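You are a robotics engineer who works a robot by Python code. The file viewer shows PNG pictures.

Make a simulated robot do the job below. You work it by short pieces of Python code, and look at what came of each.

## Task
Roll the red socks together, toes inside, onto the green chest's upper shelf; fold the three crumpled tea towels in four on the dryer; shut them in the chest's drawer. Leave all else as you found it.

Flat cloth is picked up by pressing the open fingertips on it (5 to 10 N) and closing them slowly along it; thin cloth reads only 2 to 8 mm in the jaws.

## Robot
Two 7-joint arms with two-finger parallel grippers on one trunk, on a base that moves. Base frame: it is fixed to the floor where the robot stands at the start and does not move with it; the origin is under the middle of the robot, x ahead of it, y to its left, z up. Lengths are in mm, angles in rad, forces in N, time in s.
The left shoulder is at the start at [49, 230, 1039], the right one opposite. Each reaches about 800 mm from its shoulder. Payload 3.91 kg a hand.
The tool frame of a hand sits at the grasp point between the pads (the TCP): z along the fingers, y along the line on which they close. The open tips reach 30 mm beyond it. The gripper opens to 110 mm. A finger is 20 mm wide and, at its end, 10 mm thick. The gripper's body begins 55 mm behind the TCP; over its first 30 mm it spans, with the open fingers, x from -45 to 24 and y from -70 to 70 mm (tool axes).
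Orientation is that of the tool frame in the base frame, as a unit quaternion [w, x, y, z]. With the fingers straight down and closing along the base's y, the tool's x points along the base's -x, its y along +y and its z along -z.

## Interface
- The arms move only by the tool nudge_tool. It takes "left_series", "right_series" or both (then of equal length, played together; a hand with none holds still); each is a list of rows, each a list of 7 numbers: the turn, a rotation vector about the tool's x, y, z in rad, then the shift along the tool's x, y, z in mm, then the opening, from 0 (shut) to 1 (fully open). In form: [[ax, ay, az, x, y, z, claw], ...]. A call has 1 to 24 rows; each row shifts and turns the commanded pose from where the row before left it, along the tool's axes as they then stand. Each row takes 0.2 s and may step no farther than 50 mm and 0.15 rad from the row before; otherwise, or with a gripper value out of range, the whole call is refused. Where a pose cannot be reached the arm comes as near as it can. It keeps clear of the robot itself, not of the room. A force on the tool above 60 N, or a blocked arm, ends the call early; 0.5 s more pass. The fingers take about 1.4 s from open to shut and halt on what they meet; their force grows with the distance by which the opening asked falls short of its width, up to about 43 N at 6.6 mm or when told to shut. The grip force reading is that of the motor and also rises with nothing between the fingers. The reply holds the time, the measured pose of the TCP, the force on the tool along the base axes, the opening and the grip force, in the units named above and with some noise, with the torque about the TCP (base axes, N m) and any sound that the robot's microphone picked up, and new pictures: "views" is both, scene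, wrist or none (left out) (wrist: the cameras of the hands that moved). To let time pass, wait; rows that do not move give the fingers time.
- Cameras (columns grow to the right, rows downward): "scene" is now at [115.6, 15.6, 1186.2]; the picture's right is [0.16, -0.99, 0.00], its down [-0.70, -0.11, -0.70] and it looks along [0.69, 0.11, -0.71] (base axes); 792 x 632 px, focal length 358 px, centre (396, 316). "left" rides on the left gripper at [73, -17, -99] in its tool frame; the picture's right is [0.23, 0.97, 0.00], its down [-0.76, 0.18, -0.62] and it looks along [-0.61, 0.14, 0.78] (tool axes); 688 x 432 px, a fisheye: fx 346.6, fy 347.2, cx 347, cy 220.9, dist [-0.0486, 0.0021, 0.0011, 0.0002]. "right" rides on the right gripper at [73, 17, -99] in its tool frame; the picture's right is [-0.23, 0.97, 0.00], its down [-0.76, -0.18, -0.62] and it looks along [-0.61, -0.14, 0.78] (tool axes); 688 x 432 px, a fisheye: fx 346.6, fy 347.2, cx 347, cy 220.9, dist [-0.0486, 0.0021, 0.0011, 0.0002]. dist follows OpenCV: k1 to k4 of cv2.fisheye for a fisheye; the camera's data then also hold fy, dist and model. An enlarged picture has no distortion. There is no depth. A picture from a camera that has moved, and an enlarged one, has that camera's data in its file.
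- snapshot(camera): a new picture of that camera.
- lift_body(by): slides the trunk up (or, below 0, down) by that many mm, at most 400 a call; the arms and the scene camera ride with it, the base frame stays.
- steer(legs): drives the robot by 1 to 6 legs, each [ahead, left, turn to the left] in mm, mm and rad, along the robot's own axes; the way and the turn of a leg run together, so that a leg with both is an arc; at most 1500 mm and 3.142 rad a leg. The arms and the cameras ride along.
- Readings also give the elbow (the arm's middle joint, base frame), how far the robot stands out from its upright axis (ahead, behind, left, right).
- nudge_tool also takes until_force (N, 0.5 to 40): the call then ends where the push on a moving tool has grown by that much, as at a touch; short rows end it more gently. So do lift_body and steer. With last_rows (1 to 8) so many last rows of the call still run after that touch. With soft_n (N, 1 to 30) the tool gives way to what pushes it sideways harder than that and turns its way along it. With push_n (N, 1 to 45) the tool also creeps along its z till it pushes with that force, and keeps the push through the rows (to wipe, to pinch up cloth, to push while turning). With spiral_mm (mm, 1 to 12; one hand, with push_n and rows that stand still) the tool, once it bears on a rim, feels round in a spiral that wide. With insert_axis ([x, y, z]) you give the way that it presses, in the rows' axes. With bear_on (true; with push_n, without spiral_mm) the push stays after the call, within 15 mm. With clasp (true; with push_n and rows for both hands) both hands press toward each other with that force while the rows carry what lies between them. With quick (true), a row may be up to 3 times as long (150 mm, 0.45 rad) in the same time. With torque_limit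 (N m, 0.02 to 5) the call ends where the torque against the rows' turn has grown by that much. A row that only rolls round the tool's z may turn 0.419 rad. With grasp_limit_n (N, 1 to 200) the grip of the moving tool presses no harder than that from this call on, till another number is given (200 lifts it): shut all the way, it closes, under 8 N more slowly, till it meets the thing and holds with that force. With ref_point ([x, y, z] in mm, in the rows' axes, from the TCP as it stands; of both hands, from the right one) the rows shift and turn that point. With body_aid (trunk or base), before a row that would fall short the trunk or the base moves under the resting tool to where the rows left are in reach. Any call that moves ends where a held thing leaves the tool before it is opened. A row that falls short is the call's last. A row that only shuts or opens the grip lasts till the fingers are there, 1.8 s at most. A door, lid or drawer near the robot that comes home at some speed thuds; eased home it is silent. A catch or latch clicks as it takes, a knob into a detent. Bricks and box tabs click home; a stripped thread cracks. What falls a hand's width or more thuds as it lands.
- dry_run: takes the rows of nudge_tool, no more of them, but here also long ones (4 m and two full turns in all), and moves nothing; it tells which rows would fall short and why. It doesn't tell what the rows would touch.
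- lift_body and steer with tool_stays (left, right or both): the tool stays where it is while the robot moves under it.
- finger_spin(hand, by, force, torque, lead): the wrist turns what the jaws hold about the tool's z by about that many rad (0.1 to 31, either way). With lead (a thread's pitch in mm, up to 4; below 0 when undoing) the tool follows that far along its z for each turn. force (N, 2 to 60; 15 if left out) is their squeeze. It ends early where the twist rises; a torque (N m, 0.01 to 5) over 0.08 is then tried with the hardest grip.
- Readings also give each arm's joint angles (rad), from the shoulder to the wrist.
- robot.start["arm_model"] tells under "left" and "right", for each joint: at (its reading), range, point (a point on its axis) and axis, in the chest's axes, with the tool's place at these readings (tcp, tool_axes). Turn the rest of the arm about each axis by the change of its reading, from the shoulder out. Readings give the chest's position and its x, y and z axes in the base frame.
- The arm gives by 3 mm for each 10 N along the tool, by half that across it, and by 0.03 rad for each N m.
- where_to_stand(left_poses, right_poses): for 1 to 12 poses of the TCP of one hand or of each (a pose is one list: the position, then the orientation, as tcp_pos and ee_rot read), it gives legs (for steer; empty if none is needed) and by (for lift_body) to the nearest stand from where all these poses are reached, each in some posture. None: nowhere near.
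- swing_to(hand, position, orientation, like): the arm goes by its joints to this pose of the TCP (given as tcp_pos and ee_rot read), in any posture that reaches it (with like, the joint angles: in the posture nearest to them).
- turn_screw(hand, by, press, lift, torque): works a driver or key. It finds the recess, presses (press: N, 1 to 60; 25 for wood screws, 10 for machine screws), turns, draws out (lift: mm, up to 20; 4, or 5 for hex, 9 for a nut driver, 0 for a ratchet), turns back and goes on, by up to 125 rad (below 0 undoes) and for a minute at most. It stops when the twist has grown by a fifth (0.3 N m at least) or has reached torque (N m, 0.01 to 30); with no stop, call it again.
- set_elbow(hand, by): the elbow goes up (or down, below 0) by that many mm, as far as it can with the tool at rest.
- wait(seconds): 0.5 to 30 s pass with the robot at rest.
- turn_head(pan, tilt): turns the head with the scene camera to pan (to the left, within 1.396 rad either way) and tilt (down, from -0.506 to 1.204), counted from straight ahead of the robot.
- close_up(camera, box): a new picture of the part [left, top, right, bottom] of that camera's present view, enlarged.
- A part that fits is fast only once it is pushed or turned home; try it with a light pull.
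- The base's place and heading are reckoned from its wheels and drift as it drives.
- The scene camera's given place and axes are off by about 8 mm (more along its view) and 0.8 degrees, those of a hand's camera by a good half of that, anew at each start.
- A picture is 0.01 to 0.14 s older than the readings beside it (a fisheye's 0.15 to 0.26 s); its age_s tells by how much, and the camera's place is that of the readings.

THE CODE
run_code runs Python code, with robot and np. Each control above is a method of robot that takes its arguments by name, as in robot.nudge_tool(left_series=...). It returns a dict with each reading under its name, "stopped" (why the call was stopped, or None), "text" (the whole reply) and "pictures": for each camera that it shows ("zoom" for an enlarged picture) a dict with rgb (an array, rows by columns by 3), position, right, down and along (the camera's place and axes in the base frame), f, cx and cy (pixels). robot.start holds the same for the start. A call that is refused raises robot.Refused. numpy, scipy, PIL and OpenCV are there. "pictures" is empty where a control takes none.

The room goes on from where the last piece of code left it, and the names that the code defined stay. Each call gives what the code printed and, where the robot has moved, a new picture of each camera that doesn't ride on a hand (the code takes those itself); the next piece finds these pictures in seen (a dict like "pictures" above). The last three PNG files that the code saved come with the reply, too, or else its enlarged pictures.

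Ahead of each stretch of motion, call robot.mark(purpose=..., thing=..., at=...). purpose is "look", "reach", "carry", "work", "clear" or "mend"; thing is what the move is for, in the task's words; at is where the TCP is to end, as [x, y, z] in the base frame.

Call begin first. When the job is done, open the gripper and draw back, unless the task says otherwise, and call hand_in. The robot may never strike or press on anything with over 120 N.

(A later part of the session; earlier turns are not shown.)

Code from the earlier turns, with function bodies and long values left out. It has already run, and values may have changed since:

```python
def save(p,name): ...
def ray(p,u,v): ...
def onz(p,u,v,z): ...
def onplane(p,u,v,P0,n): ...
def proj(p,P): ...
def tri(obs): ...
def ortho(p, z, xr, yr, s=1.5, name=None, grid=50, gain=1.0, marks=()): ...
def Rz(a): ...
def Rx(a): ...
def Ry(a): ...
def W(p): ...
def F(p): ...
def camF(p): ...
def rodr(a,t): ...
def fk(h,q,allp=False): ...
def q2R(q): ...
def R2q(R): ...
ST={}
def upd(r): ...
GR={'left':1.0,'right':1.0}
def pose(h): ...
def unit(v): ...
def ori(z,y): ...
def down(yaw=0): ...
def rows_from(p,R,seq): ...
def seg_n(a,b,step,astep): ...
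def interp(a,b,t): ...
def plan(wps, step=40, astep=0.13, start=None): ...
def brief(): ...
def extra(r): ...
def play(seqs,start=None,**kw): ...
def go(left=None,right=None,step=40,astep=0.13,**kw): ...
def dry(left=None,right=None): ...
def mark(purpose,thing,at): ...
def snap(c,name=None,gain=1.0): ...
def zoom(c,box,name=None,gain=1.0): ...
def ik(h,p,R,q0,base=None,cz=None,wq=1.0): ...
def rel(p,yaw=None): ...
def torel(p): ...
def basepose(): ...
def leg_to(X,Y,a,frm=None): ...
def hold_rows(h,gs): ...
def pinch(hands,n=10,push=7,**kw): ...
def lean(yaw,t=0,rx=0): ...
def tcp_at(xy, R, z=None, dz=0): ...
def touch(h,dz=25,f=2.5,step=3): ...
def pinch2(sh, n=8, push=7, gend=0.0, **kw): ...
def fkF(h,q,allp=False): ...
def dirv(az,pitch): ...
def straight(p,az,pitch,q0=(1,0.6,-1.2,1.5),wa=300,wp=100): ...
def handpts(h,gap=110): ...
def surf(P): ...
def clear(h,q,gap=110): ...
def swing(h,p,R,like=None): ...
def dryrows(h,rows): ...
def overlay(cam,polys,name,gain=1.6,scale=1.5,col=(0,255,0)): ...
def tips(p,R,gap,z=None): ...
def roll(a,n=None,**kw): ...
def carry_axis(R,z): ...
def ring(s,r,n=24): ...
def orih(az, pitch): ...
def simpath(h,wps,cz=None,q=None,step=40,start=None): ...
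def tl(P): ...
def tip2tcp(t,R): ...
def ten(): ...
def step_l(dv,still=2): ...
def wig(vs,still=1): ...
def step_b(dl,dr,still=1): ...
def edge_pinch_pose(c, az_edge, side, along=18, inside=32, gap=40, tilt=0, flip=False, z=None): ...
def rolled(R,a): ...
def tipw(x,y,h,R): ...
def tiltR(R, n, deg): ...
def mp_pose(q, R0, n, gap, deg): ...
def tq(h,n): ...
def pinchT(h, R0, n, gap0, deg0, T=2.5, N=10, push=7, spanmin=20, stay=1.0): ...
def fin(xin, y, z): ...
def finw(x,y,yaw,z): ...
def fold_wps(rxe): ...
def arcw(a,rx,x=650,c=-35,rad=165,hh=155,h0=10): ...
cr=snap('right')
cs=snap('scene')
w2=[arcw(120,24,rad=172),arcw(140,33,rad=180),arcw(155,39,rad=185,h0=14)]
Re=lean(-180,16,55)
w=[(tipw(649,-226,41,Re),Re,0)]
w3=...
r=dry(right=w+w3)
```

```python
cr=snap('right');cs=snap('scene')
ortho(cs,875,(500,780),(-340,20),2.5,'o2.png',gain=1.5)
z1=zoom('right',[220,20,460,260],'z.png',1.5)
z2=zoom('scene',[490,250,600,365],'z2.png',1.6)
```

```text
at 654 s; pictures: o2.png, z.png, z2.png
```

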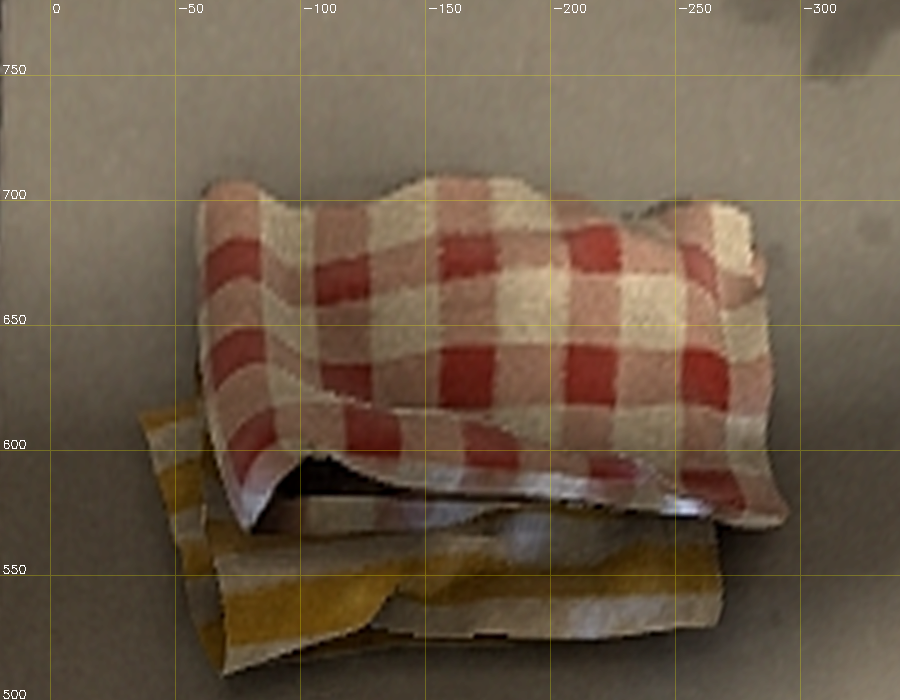

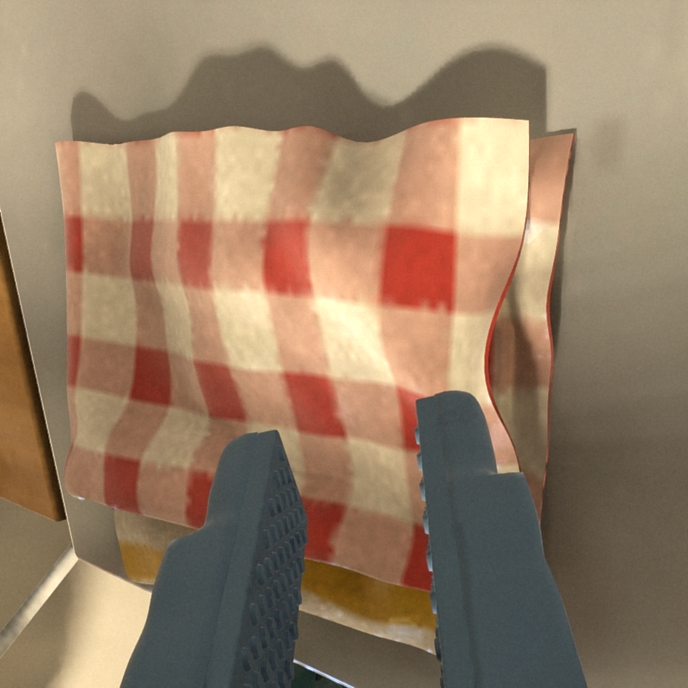

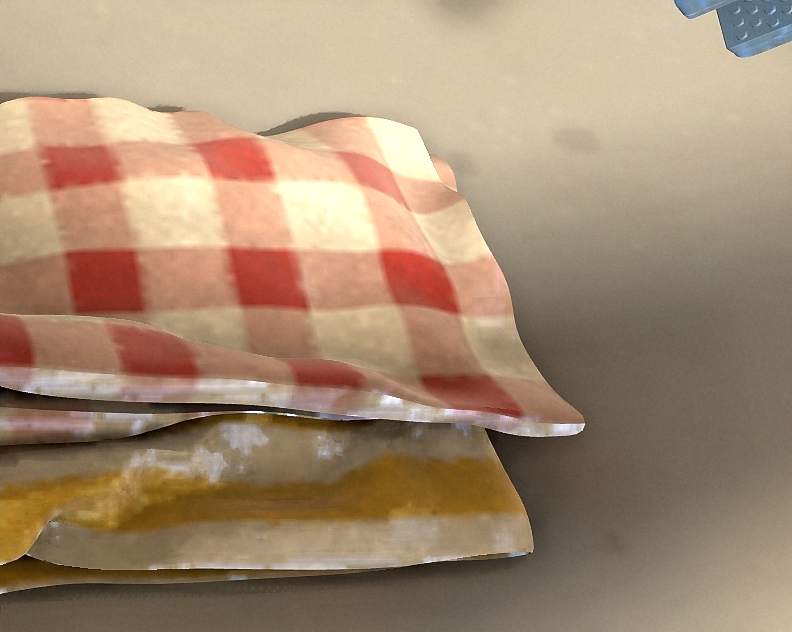

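```python
print(tri([(z1,528,120),(z2,418,127)]) if True else '')
print(tri([(z1,575,130),(z2,447,155)]))
print(tri([(z1,455,307),(z2,410,200)]))
for z in (855,865,875):
    print(z,'r',[onz(z1,u,v,z)[:2].round(0).tolist() for u,v in[(575,130),(550,320),(545,480)]],'s',[onz(z2,u,v,z)[:2].round(0).tolist() for u,v in[(457,190),(505,275),(520,345),(583,428),(533,552),(487,432)]])
```

```text
(array([ 713.82, -294.06,  853.51]), [0.623671395855623, 0.6236713958558957])
(array([ 709.78, -304.68,  845.52]), [0.7514283868411119, 0.7514283868408934])
(array([ 668.43, -276.49,  864.24]), [2.1938660434533936, 2.193866043453614])
855 r [[710.0, -309.0], [663.0, -305.0], [616.0, -305.0]] s [[684.0, -298.0], [646.0, -302.0], [618.0, -298.0], [586.0, -307.0], [542.0, -279.0], [585.0, -278.0]]
865 r [[709.0, -315.0], [665.0, -310.0], [620.0, -311.0]] s [[674.0, -292.0], [638.0, -296.0], [610.0, -292.0], [578.0, -301.0], [536.0, -273.0], [577.0, -272.0]]
875 r [[709.0, -320.0], [667.0, -316.0], [624.0, -317.0]] s [[665.0, -285.0], [629.0, -290.0], [602.0, -286.0], [571.0, -294.0], [529.0, -267.0], [570.0, -267.0]]
at 654 s; pictures: none, as the robot has not moved
```

```python
def scoop(x,yin,g,rx,zt,tilt=6):
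    R=lean(-180,tilt,rx);gg=max(g,4)
    a=R@np.array([0,-gg/2,30]);b=R@np.array([-9,gg/2+10,30])
    return np.array([x-a[0],yin-a[1],zt-b[2]]),R
p,R=scoop(645,-276,46,14,852);print(p, p+R@np.array([0,-23,30]),p+R@np.array([0,23,30]))
mark('mend','red tea towel',p)
w=[(p+[0,-14,45],R,46/110),(p+[0,-3,12],R,46/110)]
r=dry(right=w)
if r['text'].startswith('every'):
    go(right=w,step=25)
    brief();cr=snap('right','r.png',1.3)
    ortho(cr,860,(540,760),(-380,-180),3,'o.png',gain=1.5,marks=[(645,-276),(645,-321)])
```

```text
[ 642.54 -305.57  889.83] [ 645.   -276.    866.41] [ 646.16 -320.63  855.35]
every row is in reach
  > right joints allow a turn about the tool's z of: [2.443, -3.316]
  > stops so far: 2
left p [ 559.84  399.85 1079.9 ] z [0.14, -0.39, -0.91] y [-0.94, -0.34, 0.0] F [ 0.34 -0.12  0.  ] gap 42.9 gf 0.0 q [1.28, 1.42, -1.05, 1.68, -1.24, 1.55, -0.93]
right p [ 642.77 -308.23  902.2 ] z [0.11, 0.24, -0.97] y [0.03, -0.97, -0.24] F [ 0.78 -0.21  0.4 ] gap 45.8 gf 0.0 q [1.27, 0.98, -1.47, 1.48, -1.56, 1.21, 0.44]
t 655.9 base [127.73   0.5 ] -0.014 chest z 1191.5 stopped None
at 656 s; pictures: scene, r.png, o.png
```

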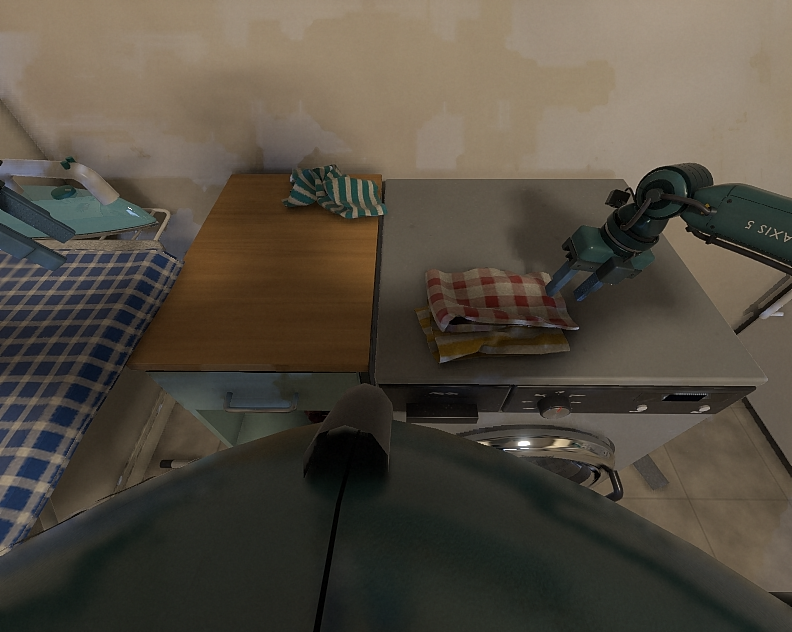

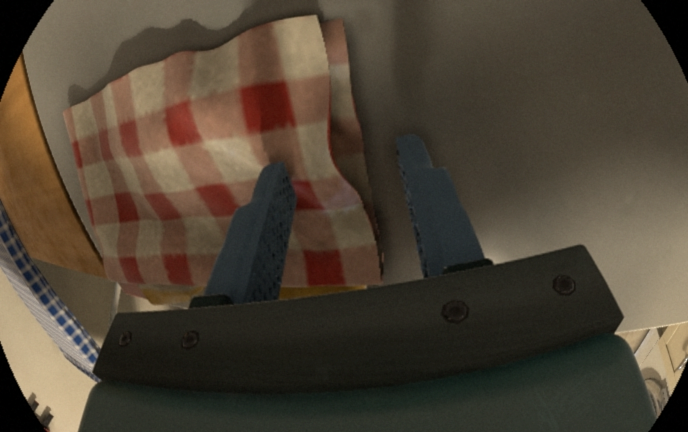

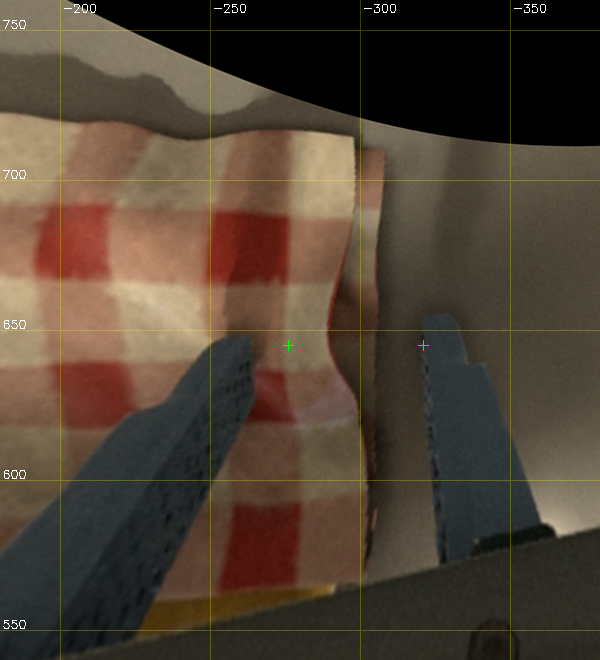

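```python
p,R=scoop(643,-275,46,14,852)
go(right=[(p+[0,0,5],R,46/110)],step=20)
touch('right',dz=12,f=3,step=2)
pc,Rc=pose('right');zt=(pc+Rc@np.array([-9,33,30]))[2];print('zt',zt)
if 846<zt<855:
    seq=[]
    for g in np.linspace(46,0,11)[1:]:
        rx=14+(35-14)*((46-g)/46)**1.6
        seq.append((*scoop(643,-275,g,rx,zt),g/110))
    seq.append((seq[-1][0],seq[-1][1],0.0))
    r=upd(robot.nudge_tool(right_series=rows_from(pc,Rc,seq),push_n=4));extra(r);GR['right']=0.0
    print('gap',ST['right_finger_gap'])
    p,R=pose('right');go(right=[(p+[0,10,30],None,0)],step=15)
    brief()
snap('right','r.png',1.3);zoom('scene',[400,220,650,400],'z.png',1.5)
```

```text
> right joints allow a turn about the tool's z of: [2.443, -3.316]
  > stops so far: 2
  > right joints allow a turn about the tool's z of: [2.443, -3.316]
  > stops so far: 2
  > stopped in row 6 (right hand): the force on the tool changed by as much as was asked; the commanded pose now lies on the row's line, as far along as the tool got
STOPPED stopped in row 6 (right hand): the force on the tool changed by as much as was asked; the commanded pose now lies on the row's line, as far along as the tool got
touch right [ 640.24 -304.98  886.8 ] [ 0.78 -0.21  1.  ]
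zt 848.823693354698
  > right joints allow a turn about the tool's z of: [2.967, -3.142]
  > stops so far: 2
gap 2.9
  > right joints allow a turn about the tool's z of: [2.967, -3.142]
  > stops so far: 2
left p [ 559.94  399.88 1080.1 ] z [0.14, -0.4, -0.91] y [-0.94, -0.34, 0.0] F [ 0.66 -0.13  0.  ] gap 42.9 gf 0.0 q [1.28, 1.42, -1.05, 1.68, -1.24, 1.55, -0.93]
right p [ 641.08 -284.15  910.2 ] z [0.08, 0.57, -0.81] y [0.07, -0.82, -0.57] F [ 1.15 -0.42  0.  ] gap 2.3 gf 43.4 q [1.13, 0.99, -1.31, 1.38, -1.2, 1.16, 0.15]
t 662.0 base [127.73   0.5 ] -0.014 chest z 1191.4 stopped None
at 662 s; pictures: scene, r.png, z.png
```

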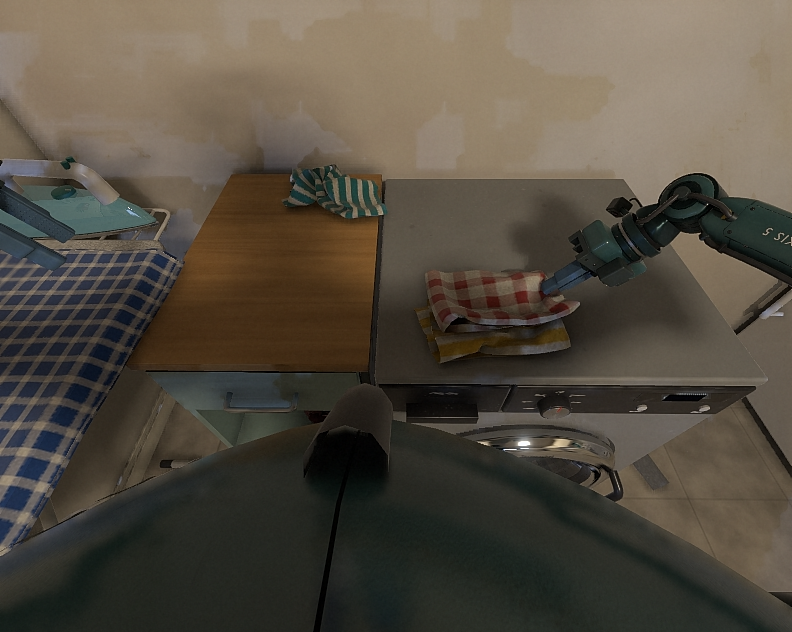

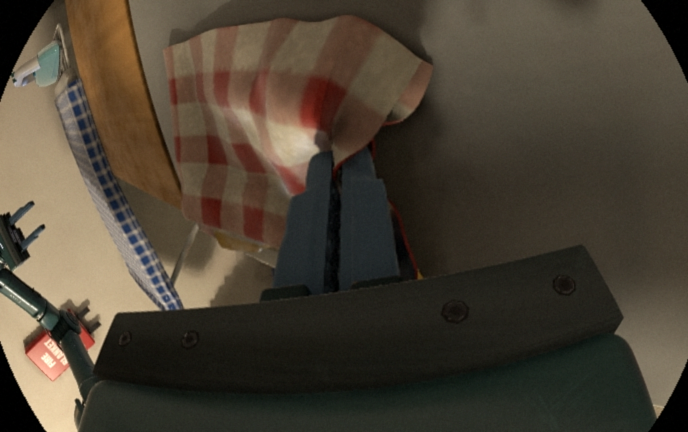

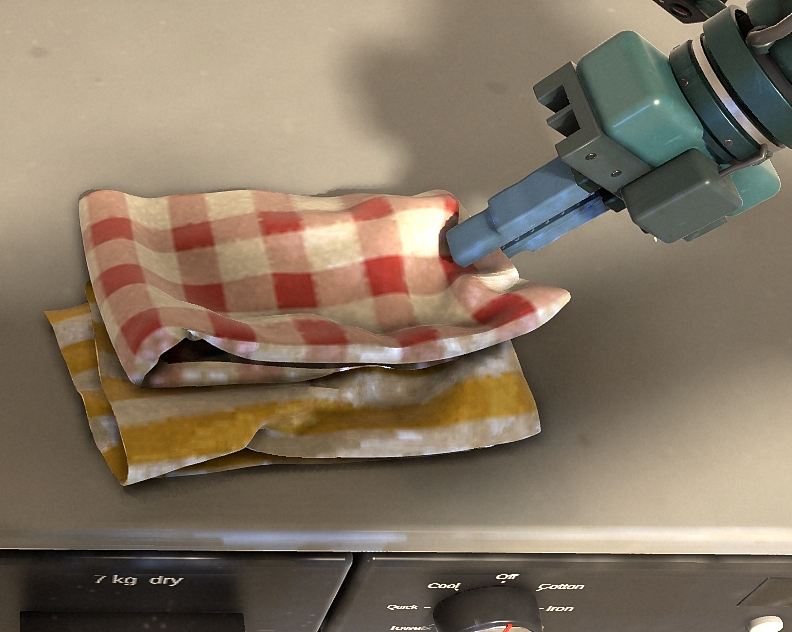

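```python
zoom('right',[290,40,470,290],'z.png',1.8);zoom('scene',[510,260,600,340],'z2.png',1.7)
```

```text
at 662 s; pictures: z.png, z2.png
```

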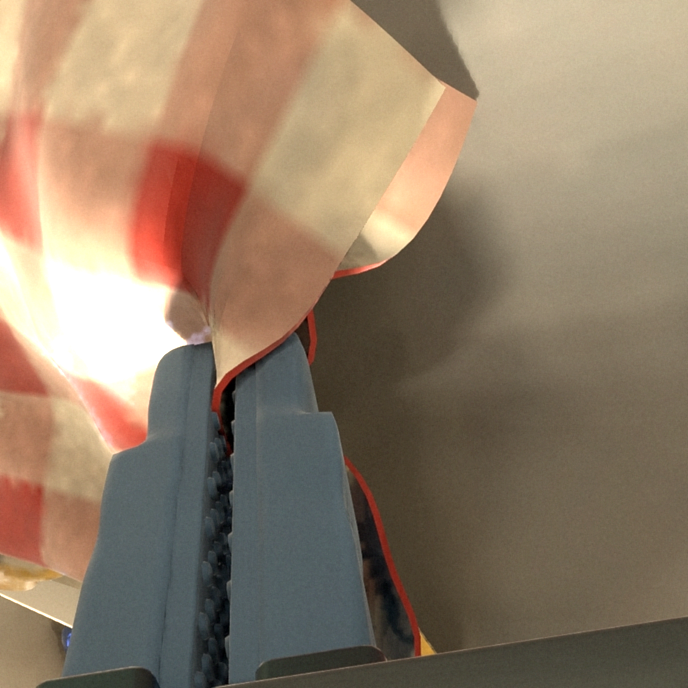

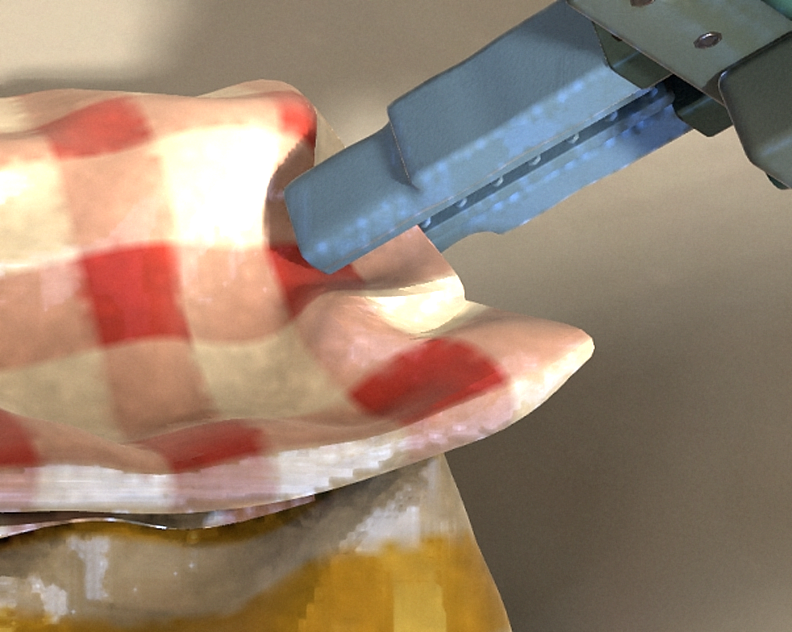

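```python
R=lean(-180,6,35)
go(right=[(tipw(645,-235,60,R),R,0),(tipw(646,-200,75,R),R,0)],step=15)
brief();snap('right','r.png',1.3);zoom('scene',[380,220,630,400],'z.png',1.5)
```

```text
> right joints allow a turn about the tool's z of: [2.618, -3.316]
  > stops so far: 2
left p [ 559.94  399.88 1080.  ] z [0.14, -0.39, -0.91] y [-0.94, -0.34, 0.0] F [ 0.63 -0.04  0.  ] gap 42.9 gf 0.0 q [1.28, 1.42, -1.05, 1.68, -1.24, 1.55, -0.93]
right p [ 643.81 -216.74  951.8 ] z [0.08, 0.57, -0.82] y [0.06, -0.82, -0.57] F [ 1.   -0.25  0.1 ] gap 2.3 gf 43.0 q [1.22, 0.92, -1.32, 1.51, -1.28, 1.14, 0.41]
t 663.7 base [127.73   0.5 ] -0.014 chest z 1191.5 stopped None
at 664 s; pictures: scene, r.png, z.png
```

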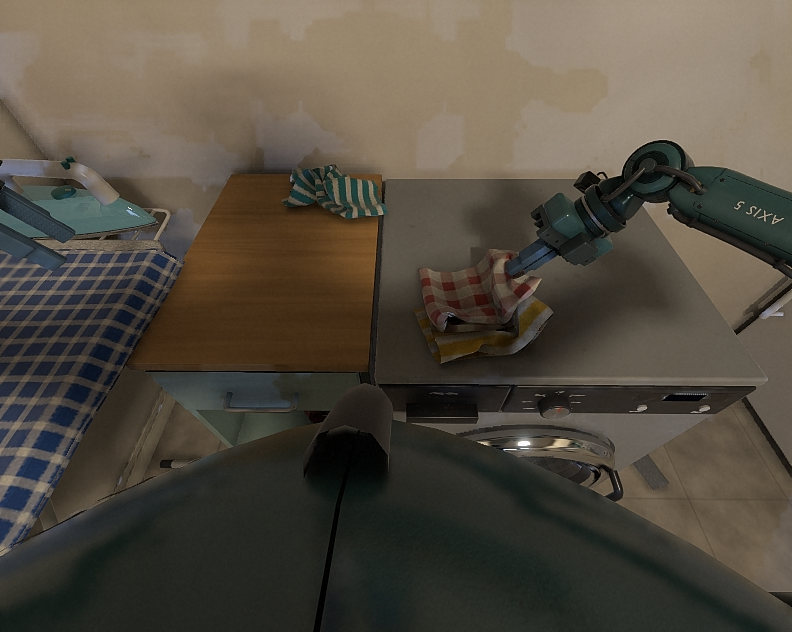

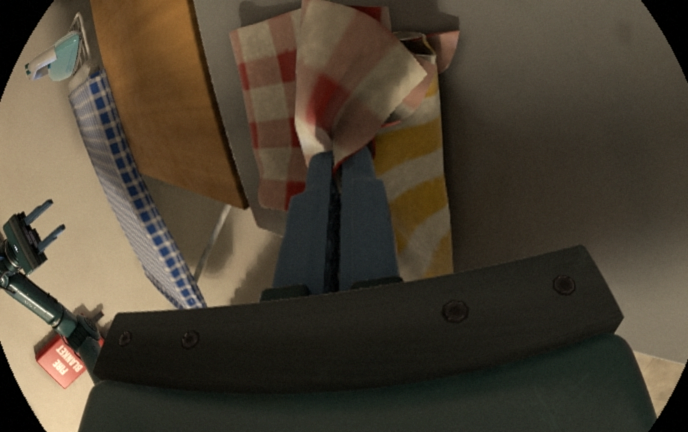

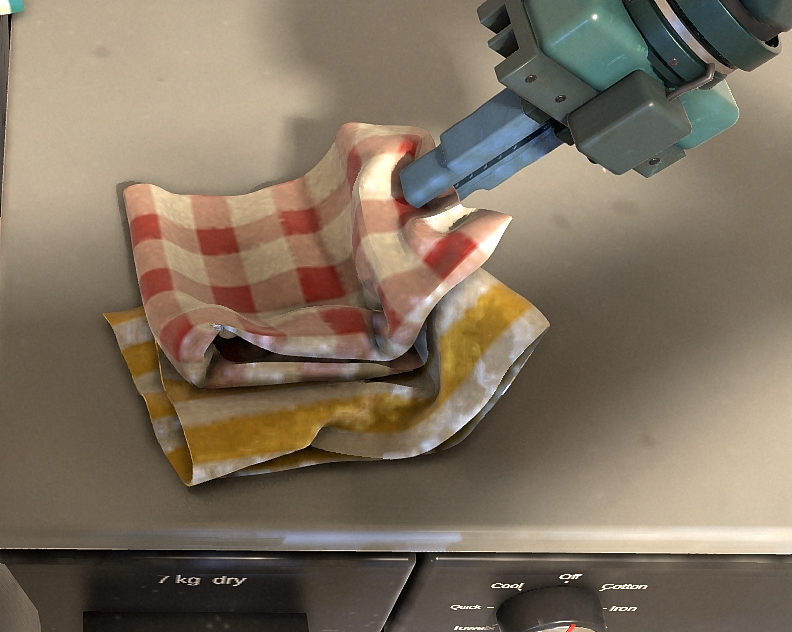

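```python
zoom('right',[320,10,490,230],'z.png',1.9);zoom('scene',[480,245,570,345],'z2.png',1.8)
```

```text
at 664 s; pictures: z.png, z2.png
```

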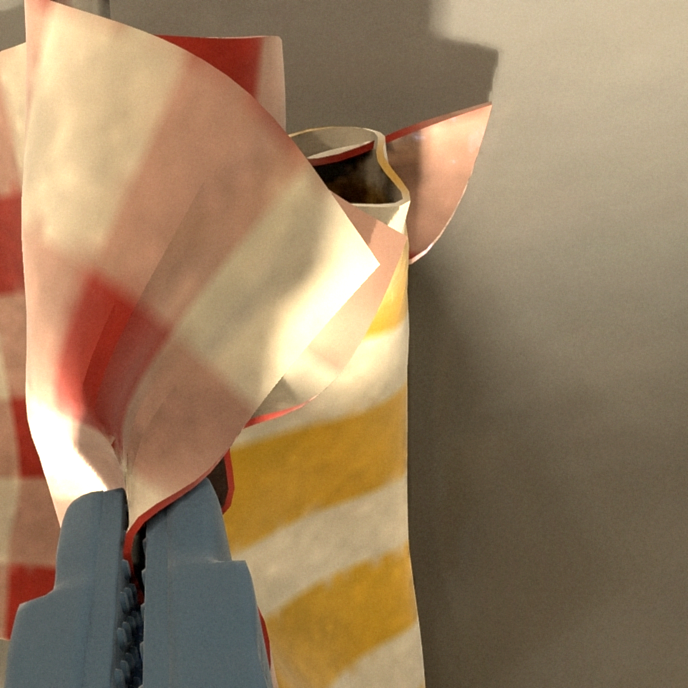

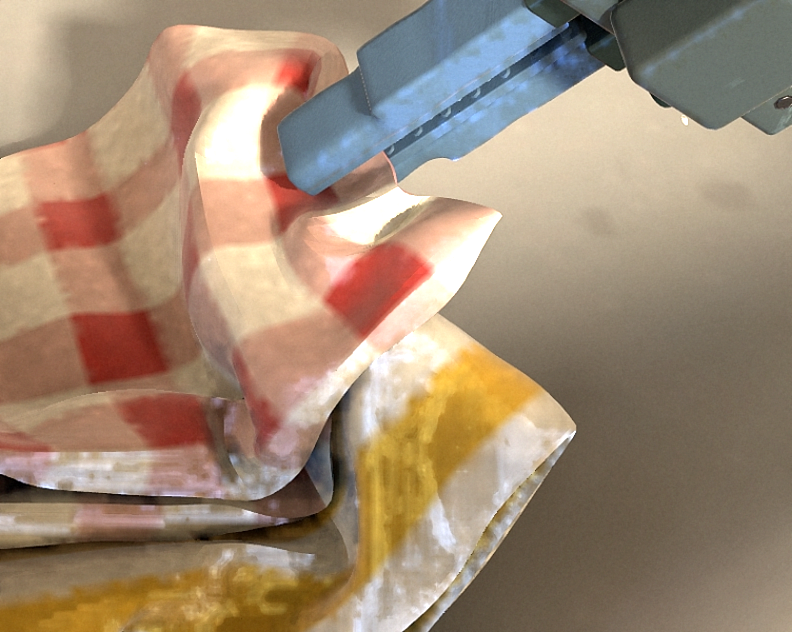

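```python
R=lean(-180,6,35)
mark('mend','red tea towel',tipw(644,-277,12,R))
go(right=[(tipw(645,-238,55,R),R,0),(tipw(644,-268,28,R),R,0),(tipw(644,-279,13,R),R,0)],step=20)
R2=lean(-180,6,25)
go(right=[(tipw(644,-280,15,R),R,0.12),(tipw(644,-282,18,R),R,0.22),(tipw(644,-284,22,R),R,0.3),(tipw(644,-288,35,R),R,0.33),(tipw(644,-305,75,R2),R2,0.36)],step=14)
brief();snap('right','r.png',1.3);zoom('scene',[380,220,630,400],'z.png',1.5)
```

```text
> right joints allow a turn about the tool's z of: [2.967, -3.142]
  > stops so far: 2
  > right joints allow a turn about the tool's z of: [2.618, -3.316]
  > stops so far: 2
left p [ 559.91  399.97 1079.9 ] z [0.14, -0.4, -0.91] y [-0.94, -0.34, 0.0] F [ 0.63 -0.04 -0.1 ] gap 42.9 gf 0.0 q [1.28, 1.42, -1.05, 1.68, -1.24, 1.55, -0.93]
right p [ 640.66 -318.12  952.9 ] z [0.09, 0.42, -0.9] y [0.04, -0.91, -0.42] F [ 0.95 -0.06  0.1 ] gap 39.7 gf 0.1 q [1.24, 1.04, -1.31, 1.45, -1.35, 1.28, 0.3]
t 667.6 base [127.73   0.5 ] -0.014 chest z 1191.5 stopped None
at 668 s; pictures: scene, r.png, z.png
```

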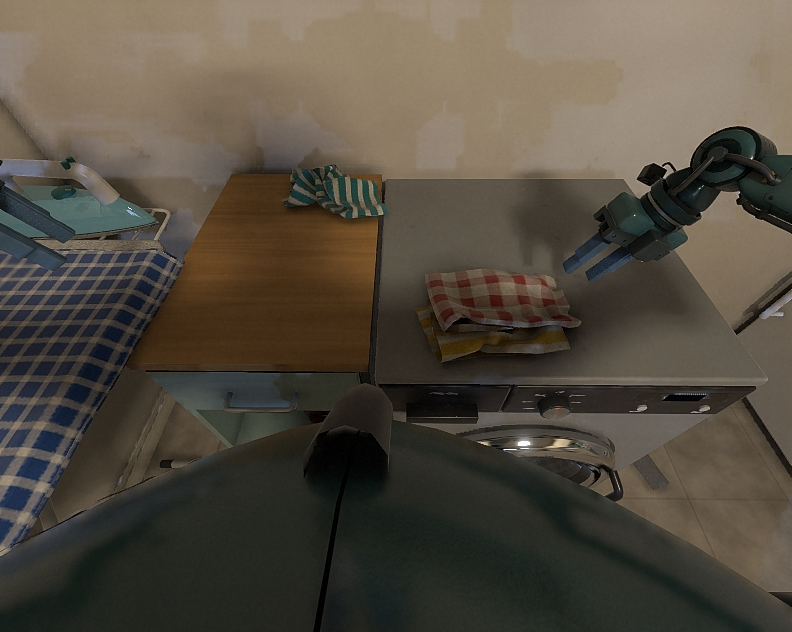

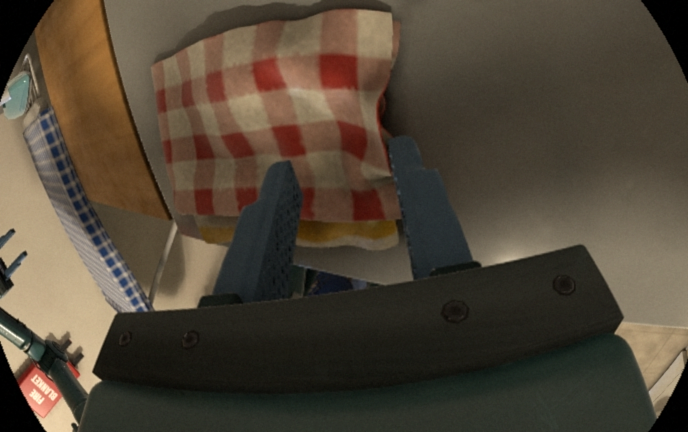

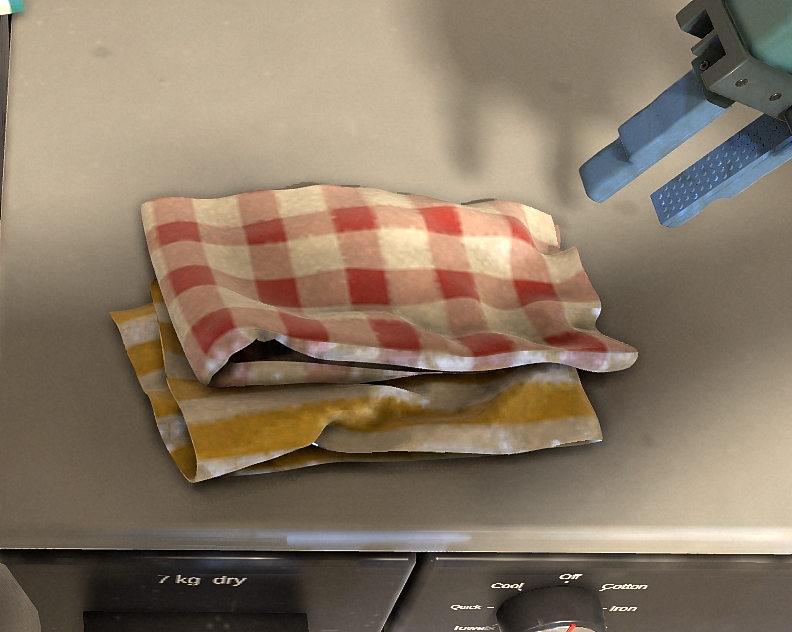

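```python
z1=zoom('right',[320,0,460,250],'z.png',1.8);z2=zoom('scene',[520,262,595,337],'z2.png',1.8)
cr=snap('right');ortho(cr,868,(540,760),(-360,-160),3.5,'o.png',gain=1.6)
```

```text
at 668 s; pictures: z.png, z2.png, o.png
```

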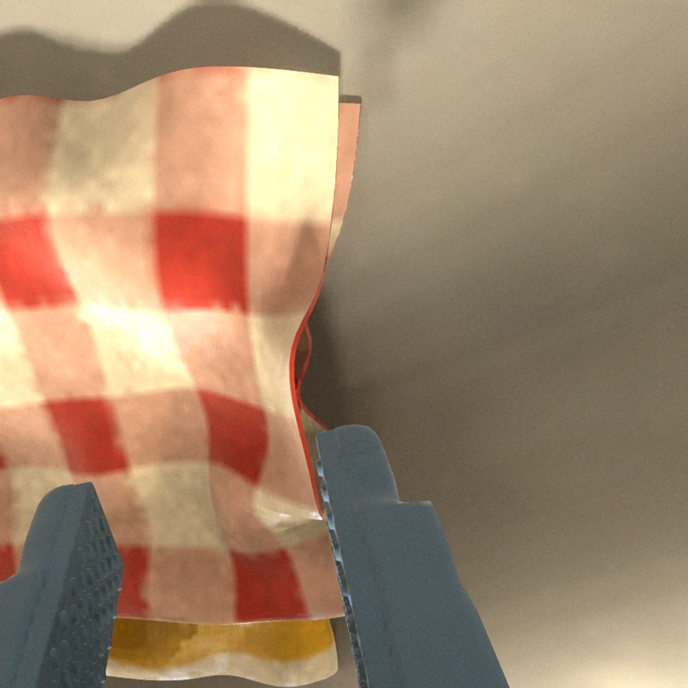

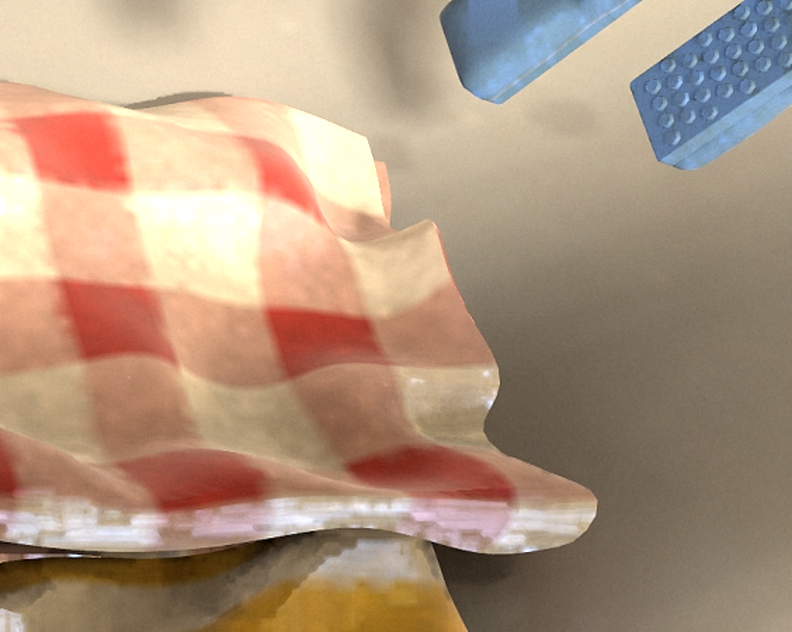

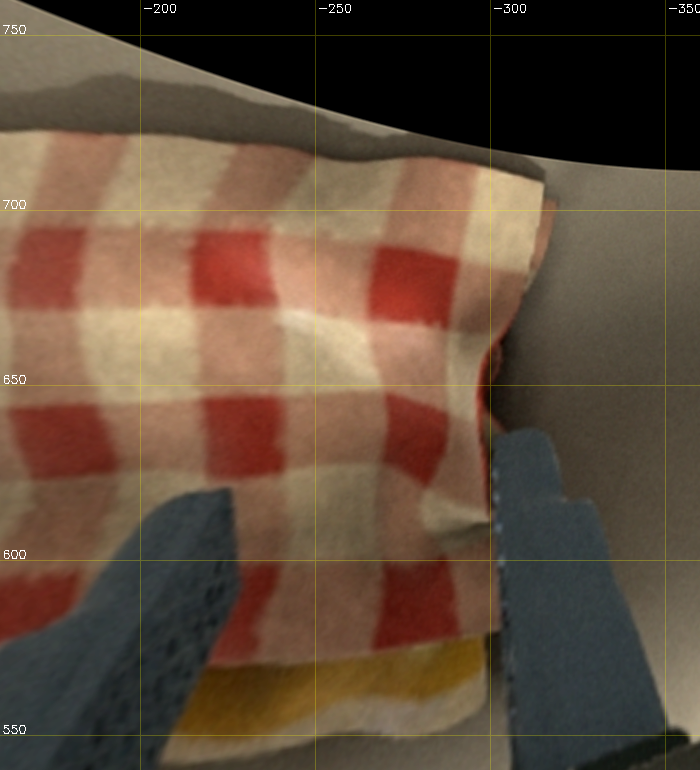

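```python
import copy
def shifted(c,d):
    c=dict(c);c['position']=np.array(c['position'])+np.array(d);return c
for d in ([0,0,0],[6,-10,0]):
    s2=shifted(z2,d);print(d)
    for a,b in [((338,76),(366,138)),((361,103),(385,162)),((292,355),(432,222)),((296,392),(450,288)),((322,518),(484,425)),((246,308),(345,240)),((200,392),(268,312))]:
        X,e=tri([(z1,*a),(s2,*b)]);print(X.round(0),np.round(e,1))
    print('corner',[onz(s2,596,505,z).round(0).tolist() for z in(855,865,875)])
    print('yel',[onz(s2,432,542,z).round(0).tolist() for z in(855,865)])
print([onz(z1,335,660,z).round(0).tolist() for z in(855,862)])
```

```text
[0, 0, 0]
[ 709. -306.  845.] [1.8 1.8]
[ 703. -310.  843.] [2.2 2.2]
[ 658. -297.  872.] [3.1 3.1]
[ 646. -297.  867.] [0.6 0.6]
[ 611. -296.  864.] [2.8 2.8]
[ 665. -283.  860.] [0.8 0.8]
[ 645. -263.  859.] [2.3 2.3]
corner [[599.0, -316.0, 855.0], [591.0, -309.0, 865.0], [584.0, -303.0, 875.0]]
yel [[590.0, -281.0, 855.0], [583.0, -275.0, 865.0]]
[6, -10, 0]
[ 708. -310.  853.] [0.5 0.5]
[ 702. -314.  851.] [0.7 0.7]
[ 659. -302.  879.] [1.3 1.3]
[ 647. -301.  874.] [1.2 1.2]
[ 613. -301.  870.] [0.7 0.7]
[ 666. -288.  867.] [0.7 0.7]
[ 646. -269.  866.] [0.8 0.8]
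corner [[605.0, -326.0, 855.0], [597.0, -319.0, 865.0], [590.0, -313.0, 875.0]]
yel [[596.0, -291.0, 855.0], [589.0, -285.0, 865.0]]
[[552.0, -293.0, 855.0], [558.0, -296.0, 862.0]]
at 668 s; pictures: none, as the robot has not moved
```

```python
Rr=lean(-90,-2)
pt=tipw(650,-302,40,Rr)
w=[(tipw(648,-304,62,lean(-135,4,12)),lean(-135,4,12),0.36),(pt,Rr,42/110)]
r=dry(right=w+[(tipw(650,-302,0,Rr),Rr),(tipw(650,-130,180,Rr),Rr)])
if r['text'].startswith('every'):
    mark('mend','red tea towel',tipw(650,-302,3,Rr))
    go(right=w,step=25,astep=0.14)
    brief();cr=snap('right','r.png',1.3);z1=zoom('right',[240,90,480,330],'z.png',1.8)
    ortho(cr,862,(540,760),(-360,-160),3.5,'o.png',gain=1.6,marks=[(629,-302),(671,-302)])
```

```text
every row is in reach
  > right joints allow a turn about the tool's z of: [4.014, -1.92]
  > stops so far: 2
left p [ 559.91  399.97 1079.9 ] z [0.14, -0.4, -0.91] y [-0.94, -0.34, 0.0] F [ 0.41  0.01 -0.1 ] gap 42.9 gf 0.0 q [1.28, 1.42, -1.05, 1.68, -1.24, 1.55, -0.93]
right p [ 649.66 -299.55  922.8 ] z [0.0, -0.04, -1.0] y [1.0, 0.01, 0.0] F [-0.17 -0.15  0.3 ] gap 42.6 gf 0.0 q [1.36, 0.82, -1.51, 1.44, -1.73, 1.49, -0.96]
t 670.4 base [127.73   0.5 ] -0.014 chest z 1191.6 stopped None
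at 670 s; pictures: scene, r.png, z.png, o.png
```

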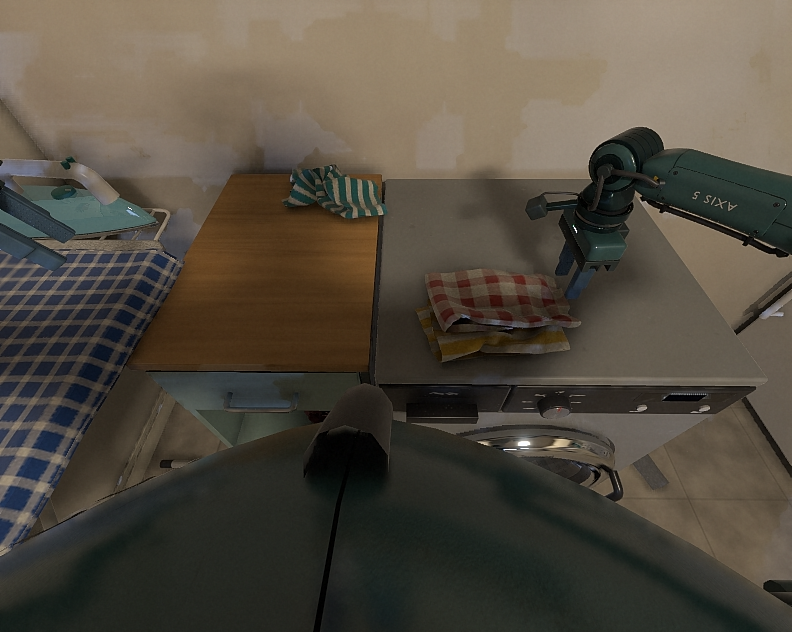

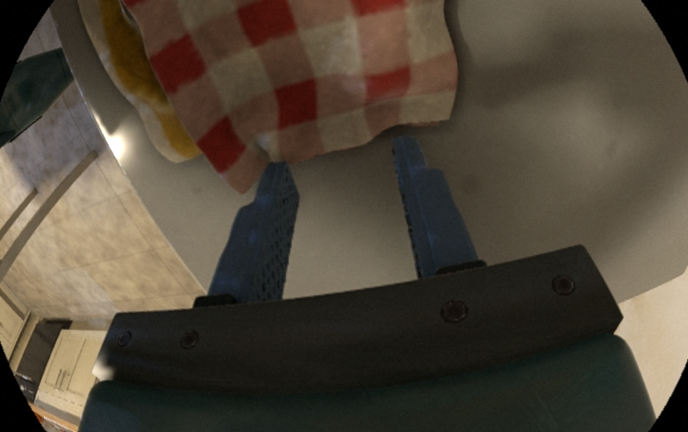

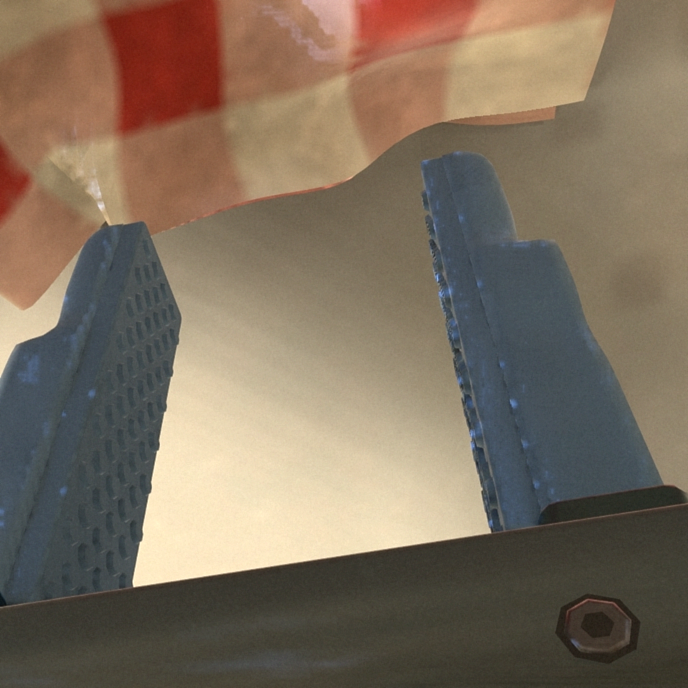

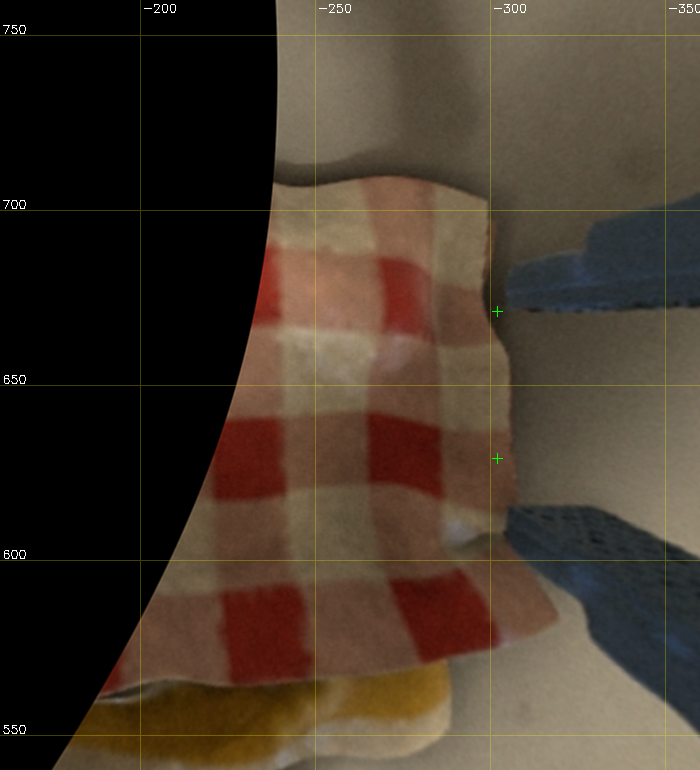

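```python
Rr=lean(-90,-2)
go(right=[(tipw(641,-299,26,Rr),Rr,57/110),(tipw(641,-299,8,Rr),Rr,57/110)],step=12)
touch('right',dz=14,f=2.5,step=2)
pc,_=pose('right')
if pc[2]<884.5:
    pinch2({'right':0},n=8,push=5)
    print('gap',ST['right_finger_gap'])
    p,R=pose('right');go(right=[(p+[0,8,32],None,0)],step=15)
brief();snap('right','r.png',1.3);zoom('scene',[400,220,650,400],'z.png',1.5)
```

```text
> right joints allow a turn about the tool's z of: [4.014, -1.92]
  > stops so far: 2
  > right joints allow a turn about the tool's z of: [4.014, -1.92]
  > stops so far: 2
  > stopped in row 6 (right hand): the force on the tool changed by as much as was asked; the commanded pose now lies on the row's line, as far along as the tool got
STOPPED stopped in row 6 (right hand): the force on the tool changed by as much as was asked; the commanded pose now lies on the row's line, as far along as the tool got
touch right [ 641.17 -298.41  882.7 ] [-0.29 -0.08  1.2 ]
  > right joints allow a turn about the tool's z of: [4.014, -1.92]
  > stops so far: 2
gap 3.2
  > right joints allow a turn about the tool's z of: [4.014, -2.094]
  > stops so far: 2
left p [ 559.91  399.97 1080.  ] z [0.14, -0.4, -0.91] y [-0.94, -0.34, 0.0] F [ 0.29  0.08 -0.2 ] gap 42.9 gf 0.1 q [1.28, 1.42, -1.05, 1.68, -1.24, 1.55, -0.93]
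right p [ 640.75 -290.66  910.9 ] z [-0.0, -0.03, -1.0] y [1.0, -0.0, -0.0] F [-0.14 -0.24  0.1 ] gap 3.2 gf 43.2 q [1.34, 0.83, -1.5, 1.47, -1.74, 1.47, -0.92]
t 677.0 base [127.73   0.5 ] -0.014 chest z 1191.6 stopped None
at 677 s; pictures: scene, r.png, z.png
```

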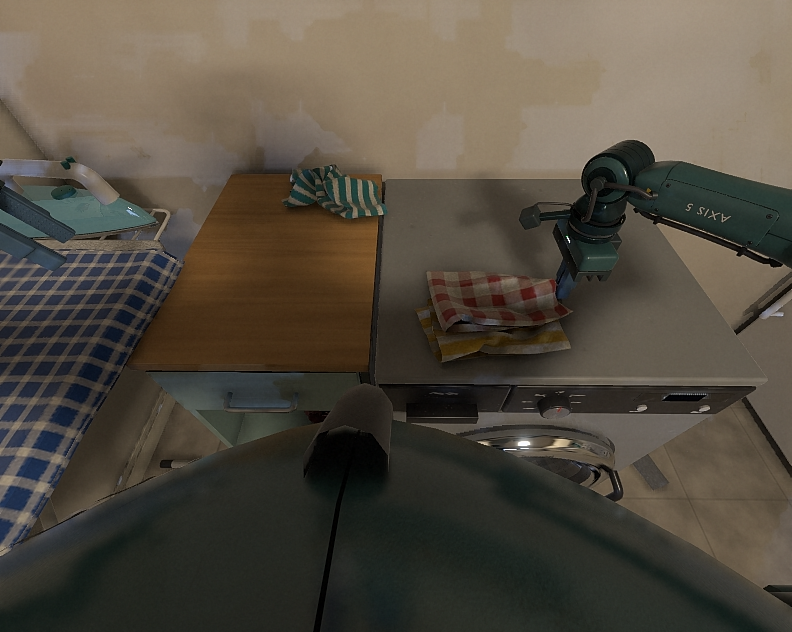

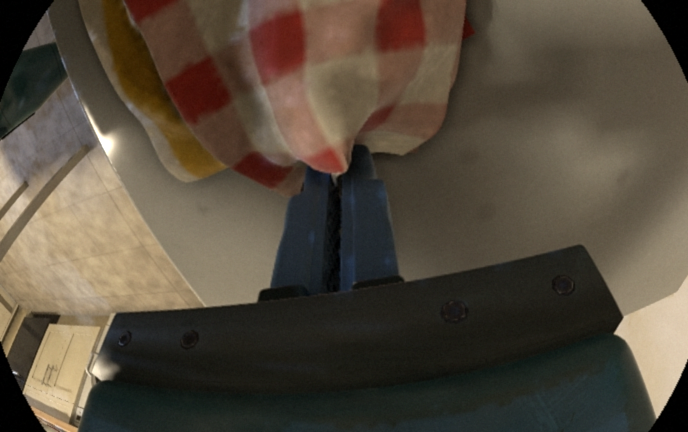

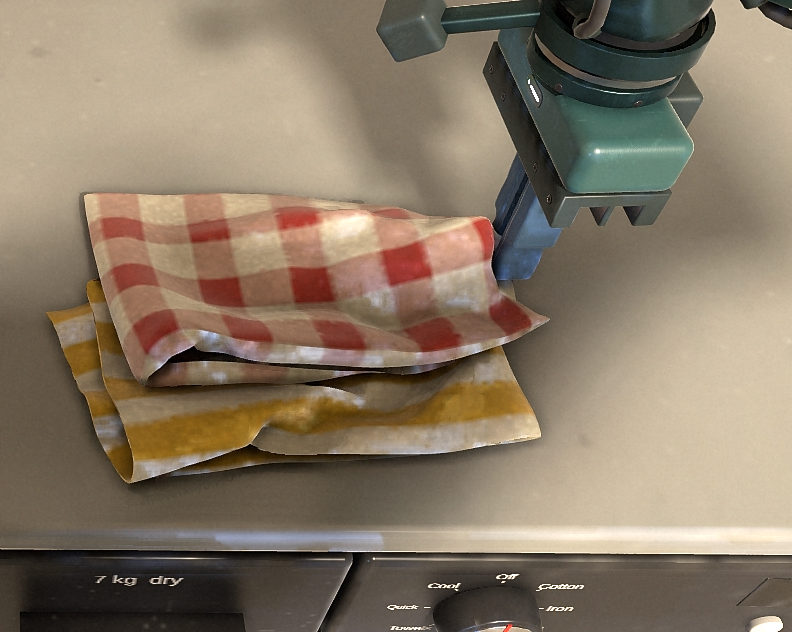

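```python
Rr=lean(-90,-2)
go(right=[(tipw(643,-262,58,Rr),Rr,0),(tipw(645,-225,85,Rr),Rr,0)],step=15)
brief();snap('right','r.png',1.3);zoom('scene',[380,220,630,400],'z.png',1.5)
```

```text
> right joints allow a turn about the tool's z of: [3.84, -2.094]
  > stops so far: 2
left p [ 559.84  399.85 1080.  ] z [0.14, -0.4, -0.91] y [-0.94, -0.34, 0.0] F [ 0.39  0.1  -0.3 ] gap 42.9 gf 0.2 q [1.28, 1.42, -1.05, 1.68, -1.24, 1.55, -0.93]
right p [ 645.48 -223.75  966.8 ] z [-0.0, -0.04, -1.0] y [1.0, -0.0, -0.0] F [-0.1  -0.03  0.2 ] gap 3.2 gf 43.0 q [1.43, 0.7, -1.47, 1.5, -1.71, 1.6, -0.77]
t 678.8 base [127.73   0.5 ] -0.014 chest z 1191.6 stopped None
at 679 s; pictures: scene, r.png, z.png
```

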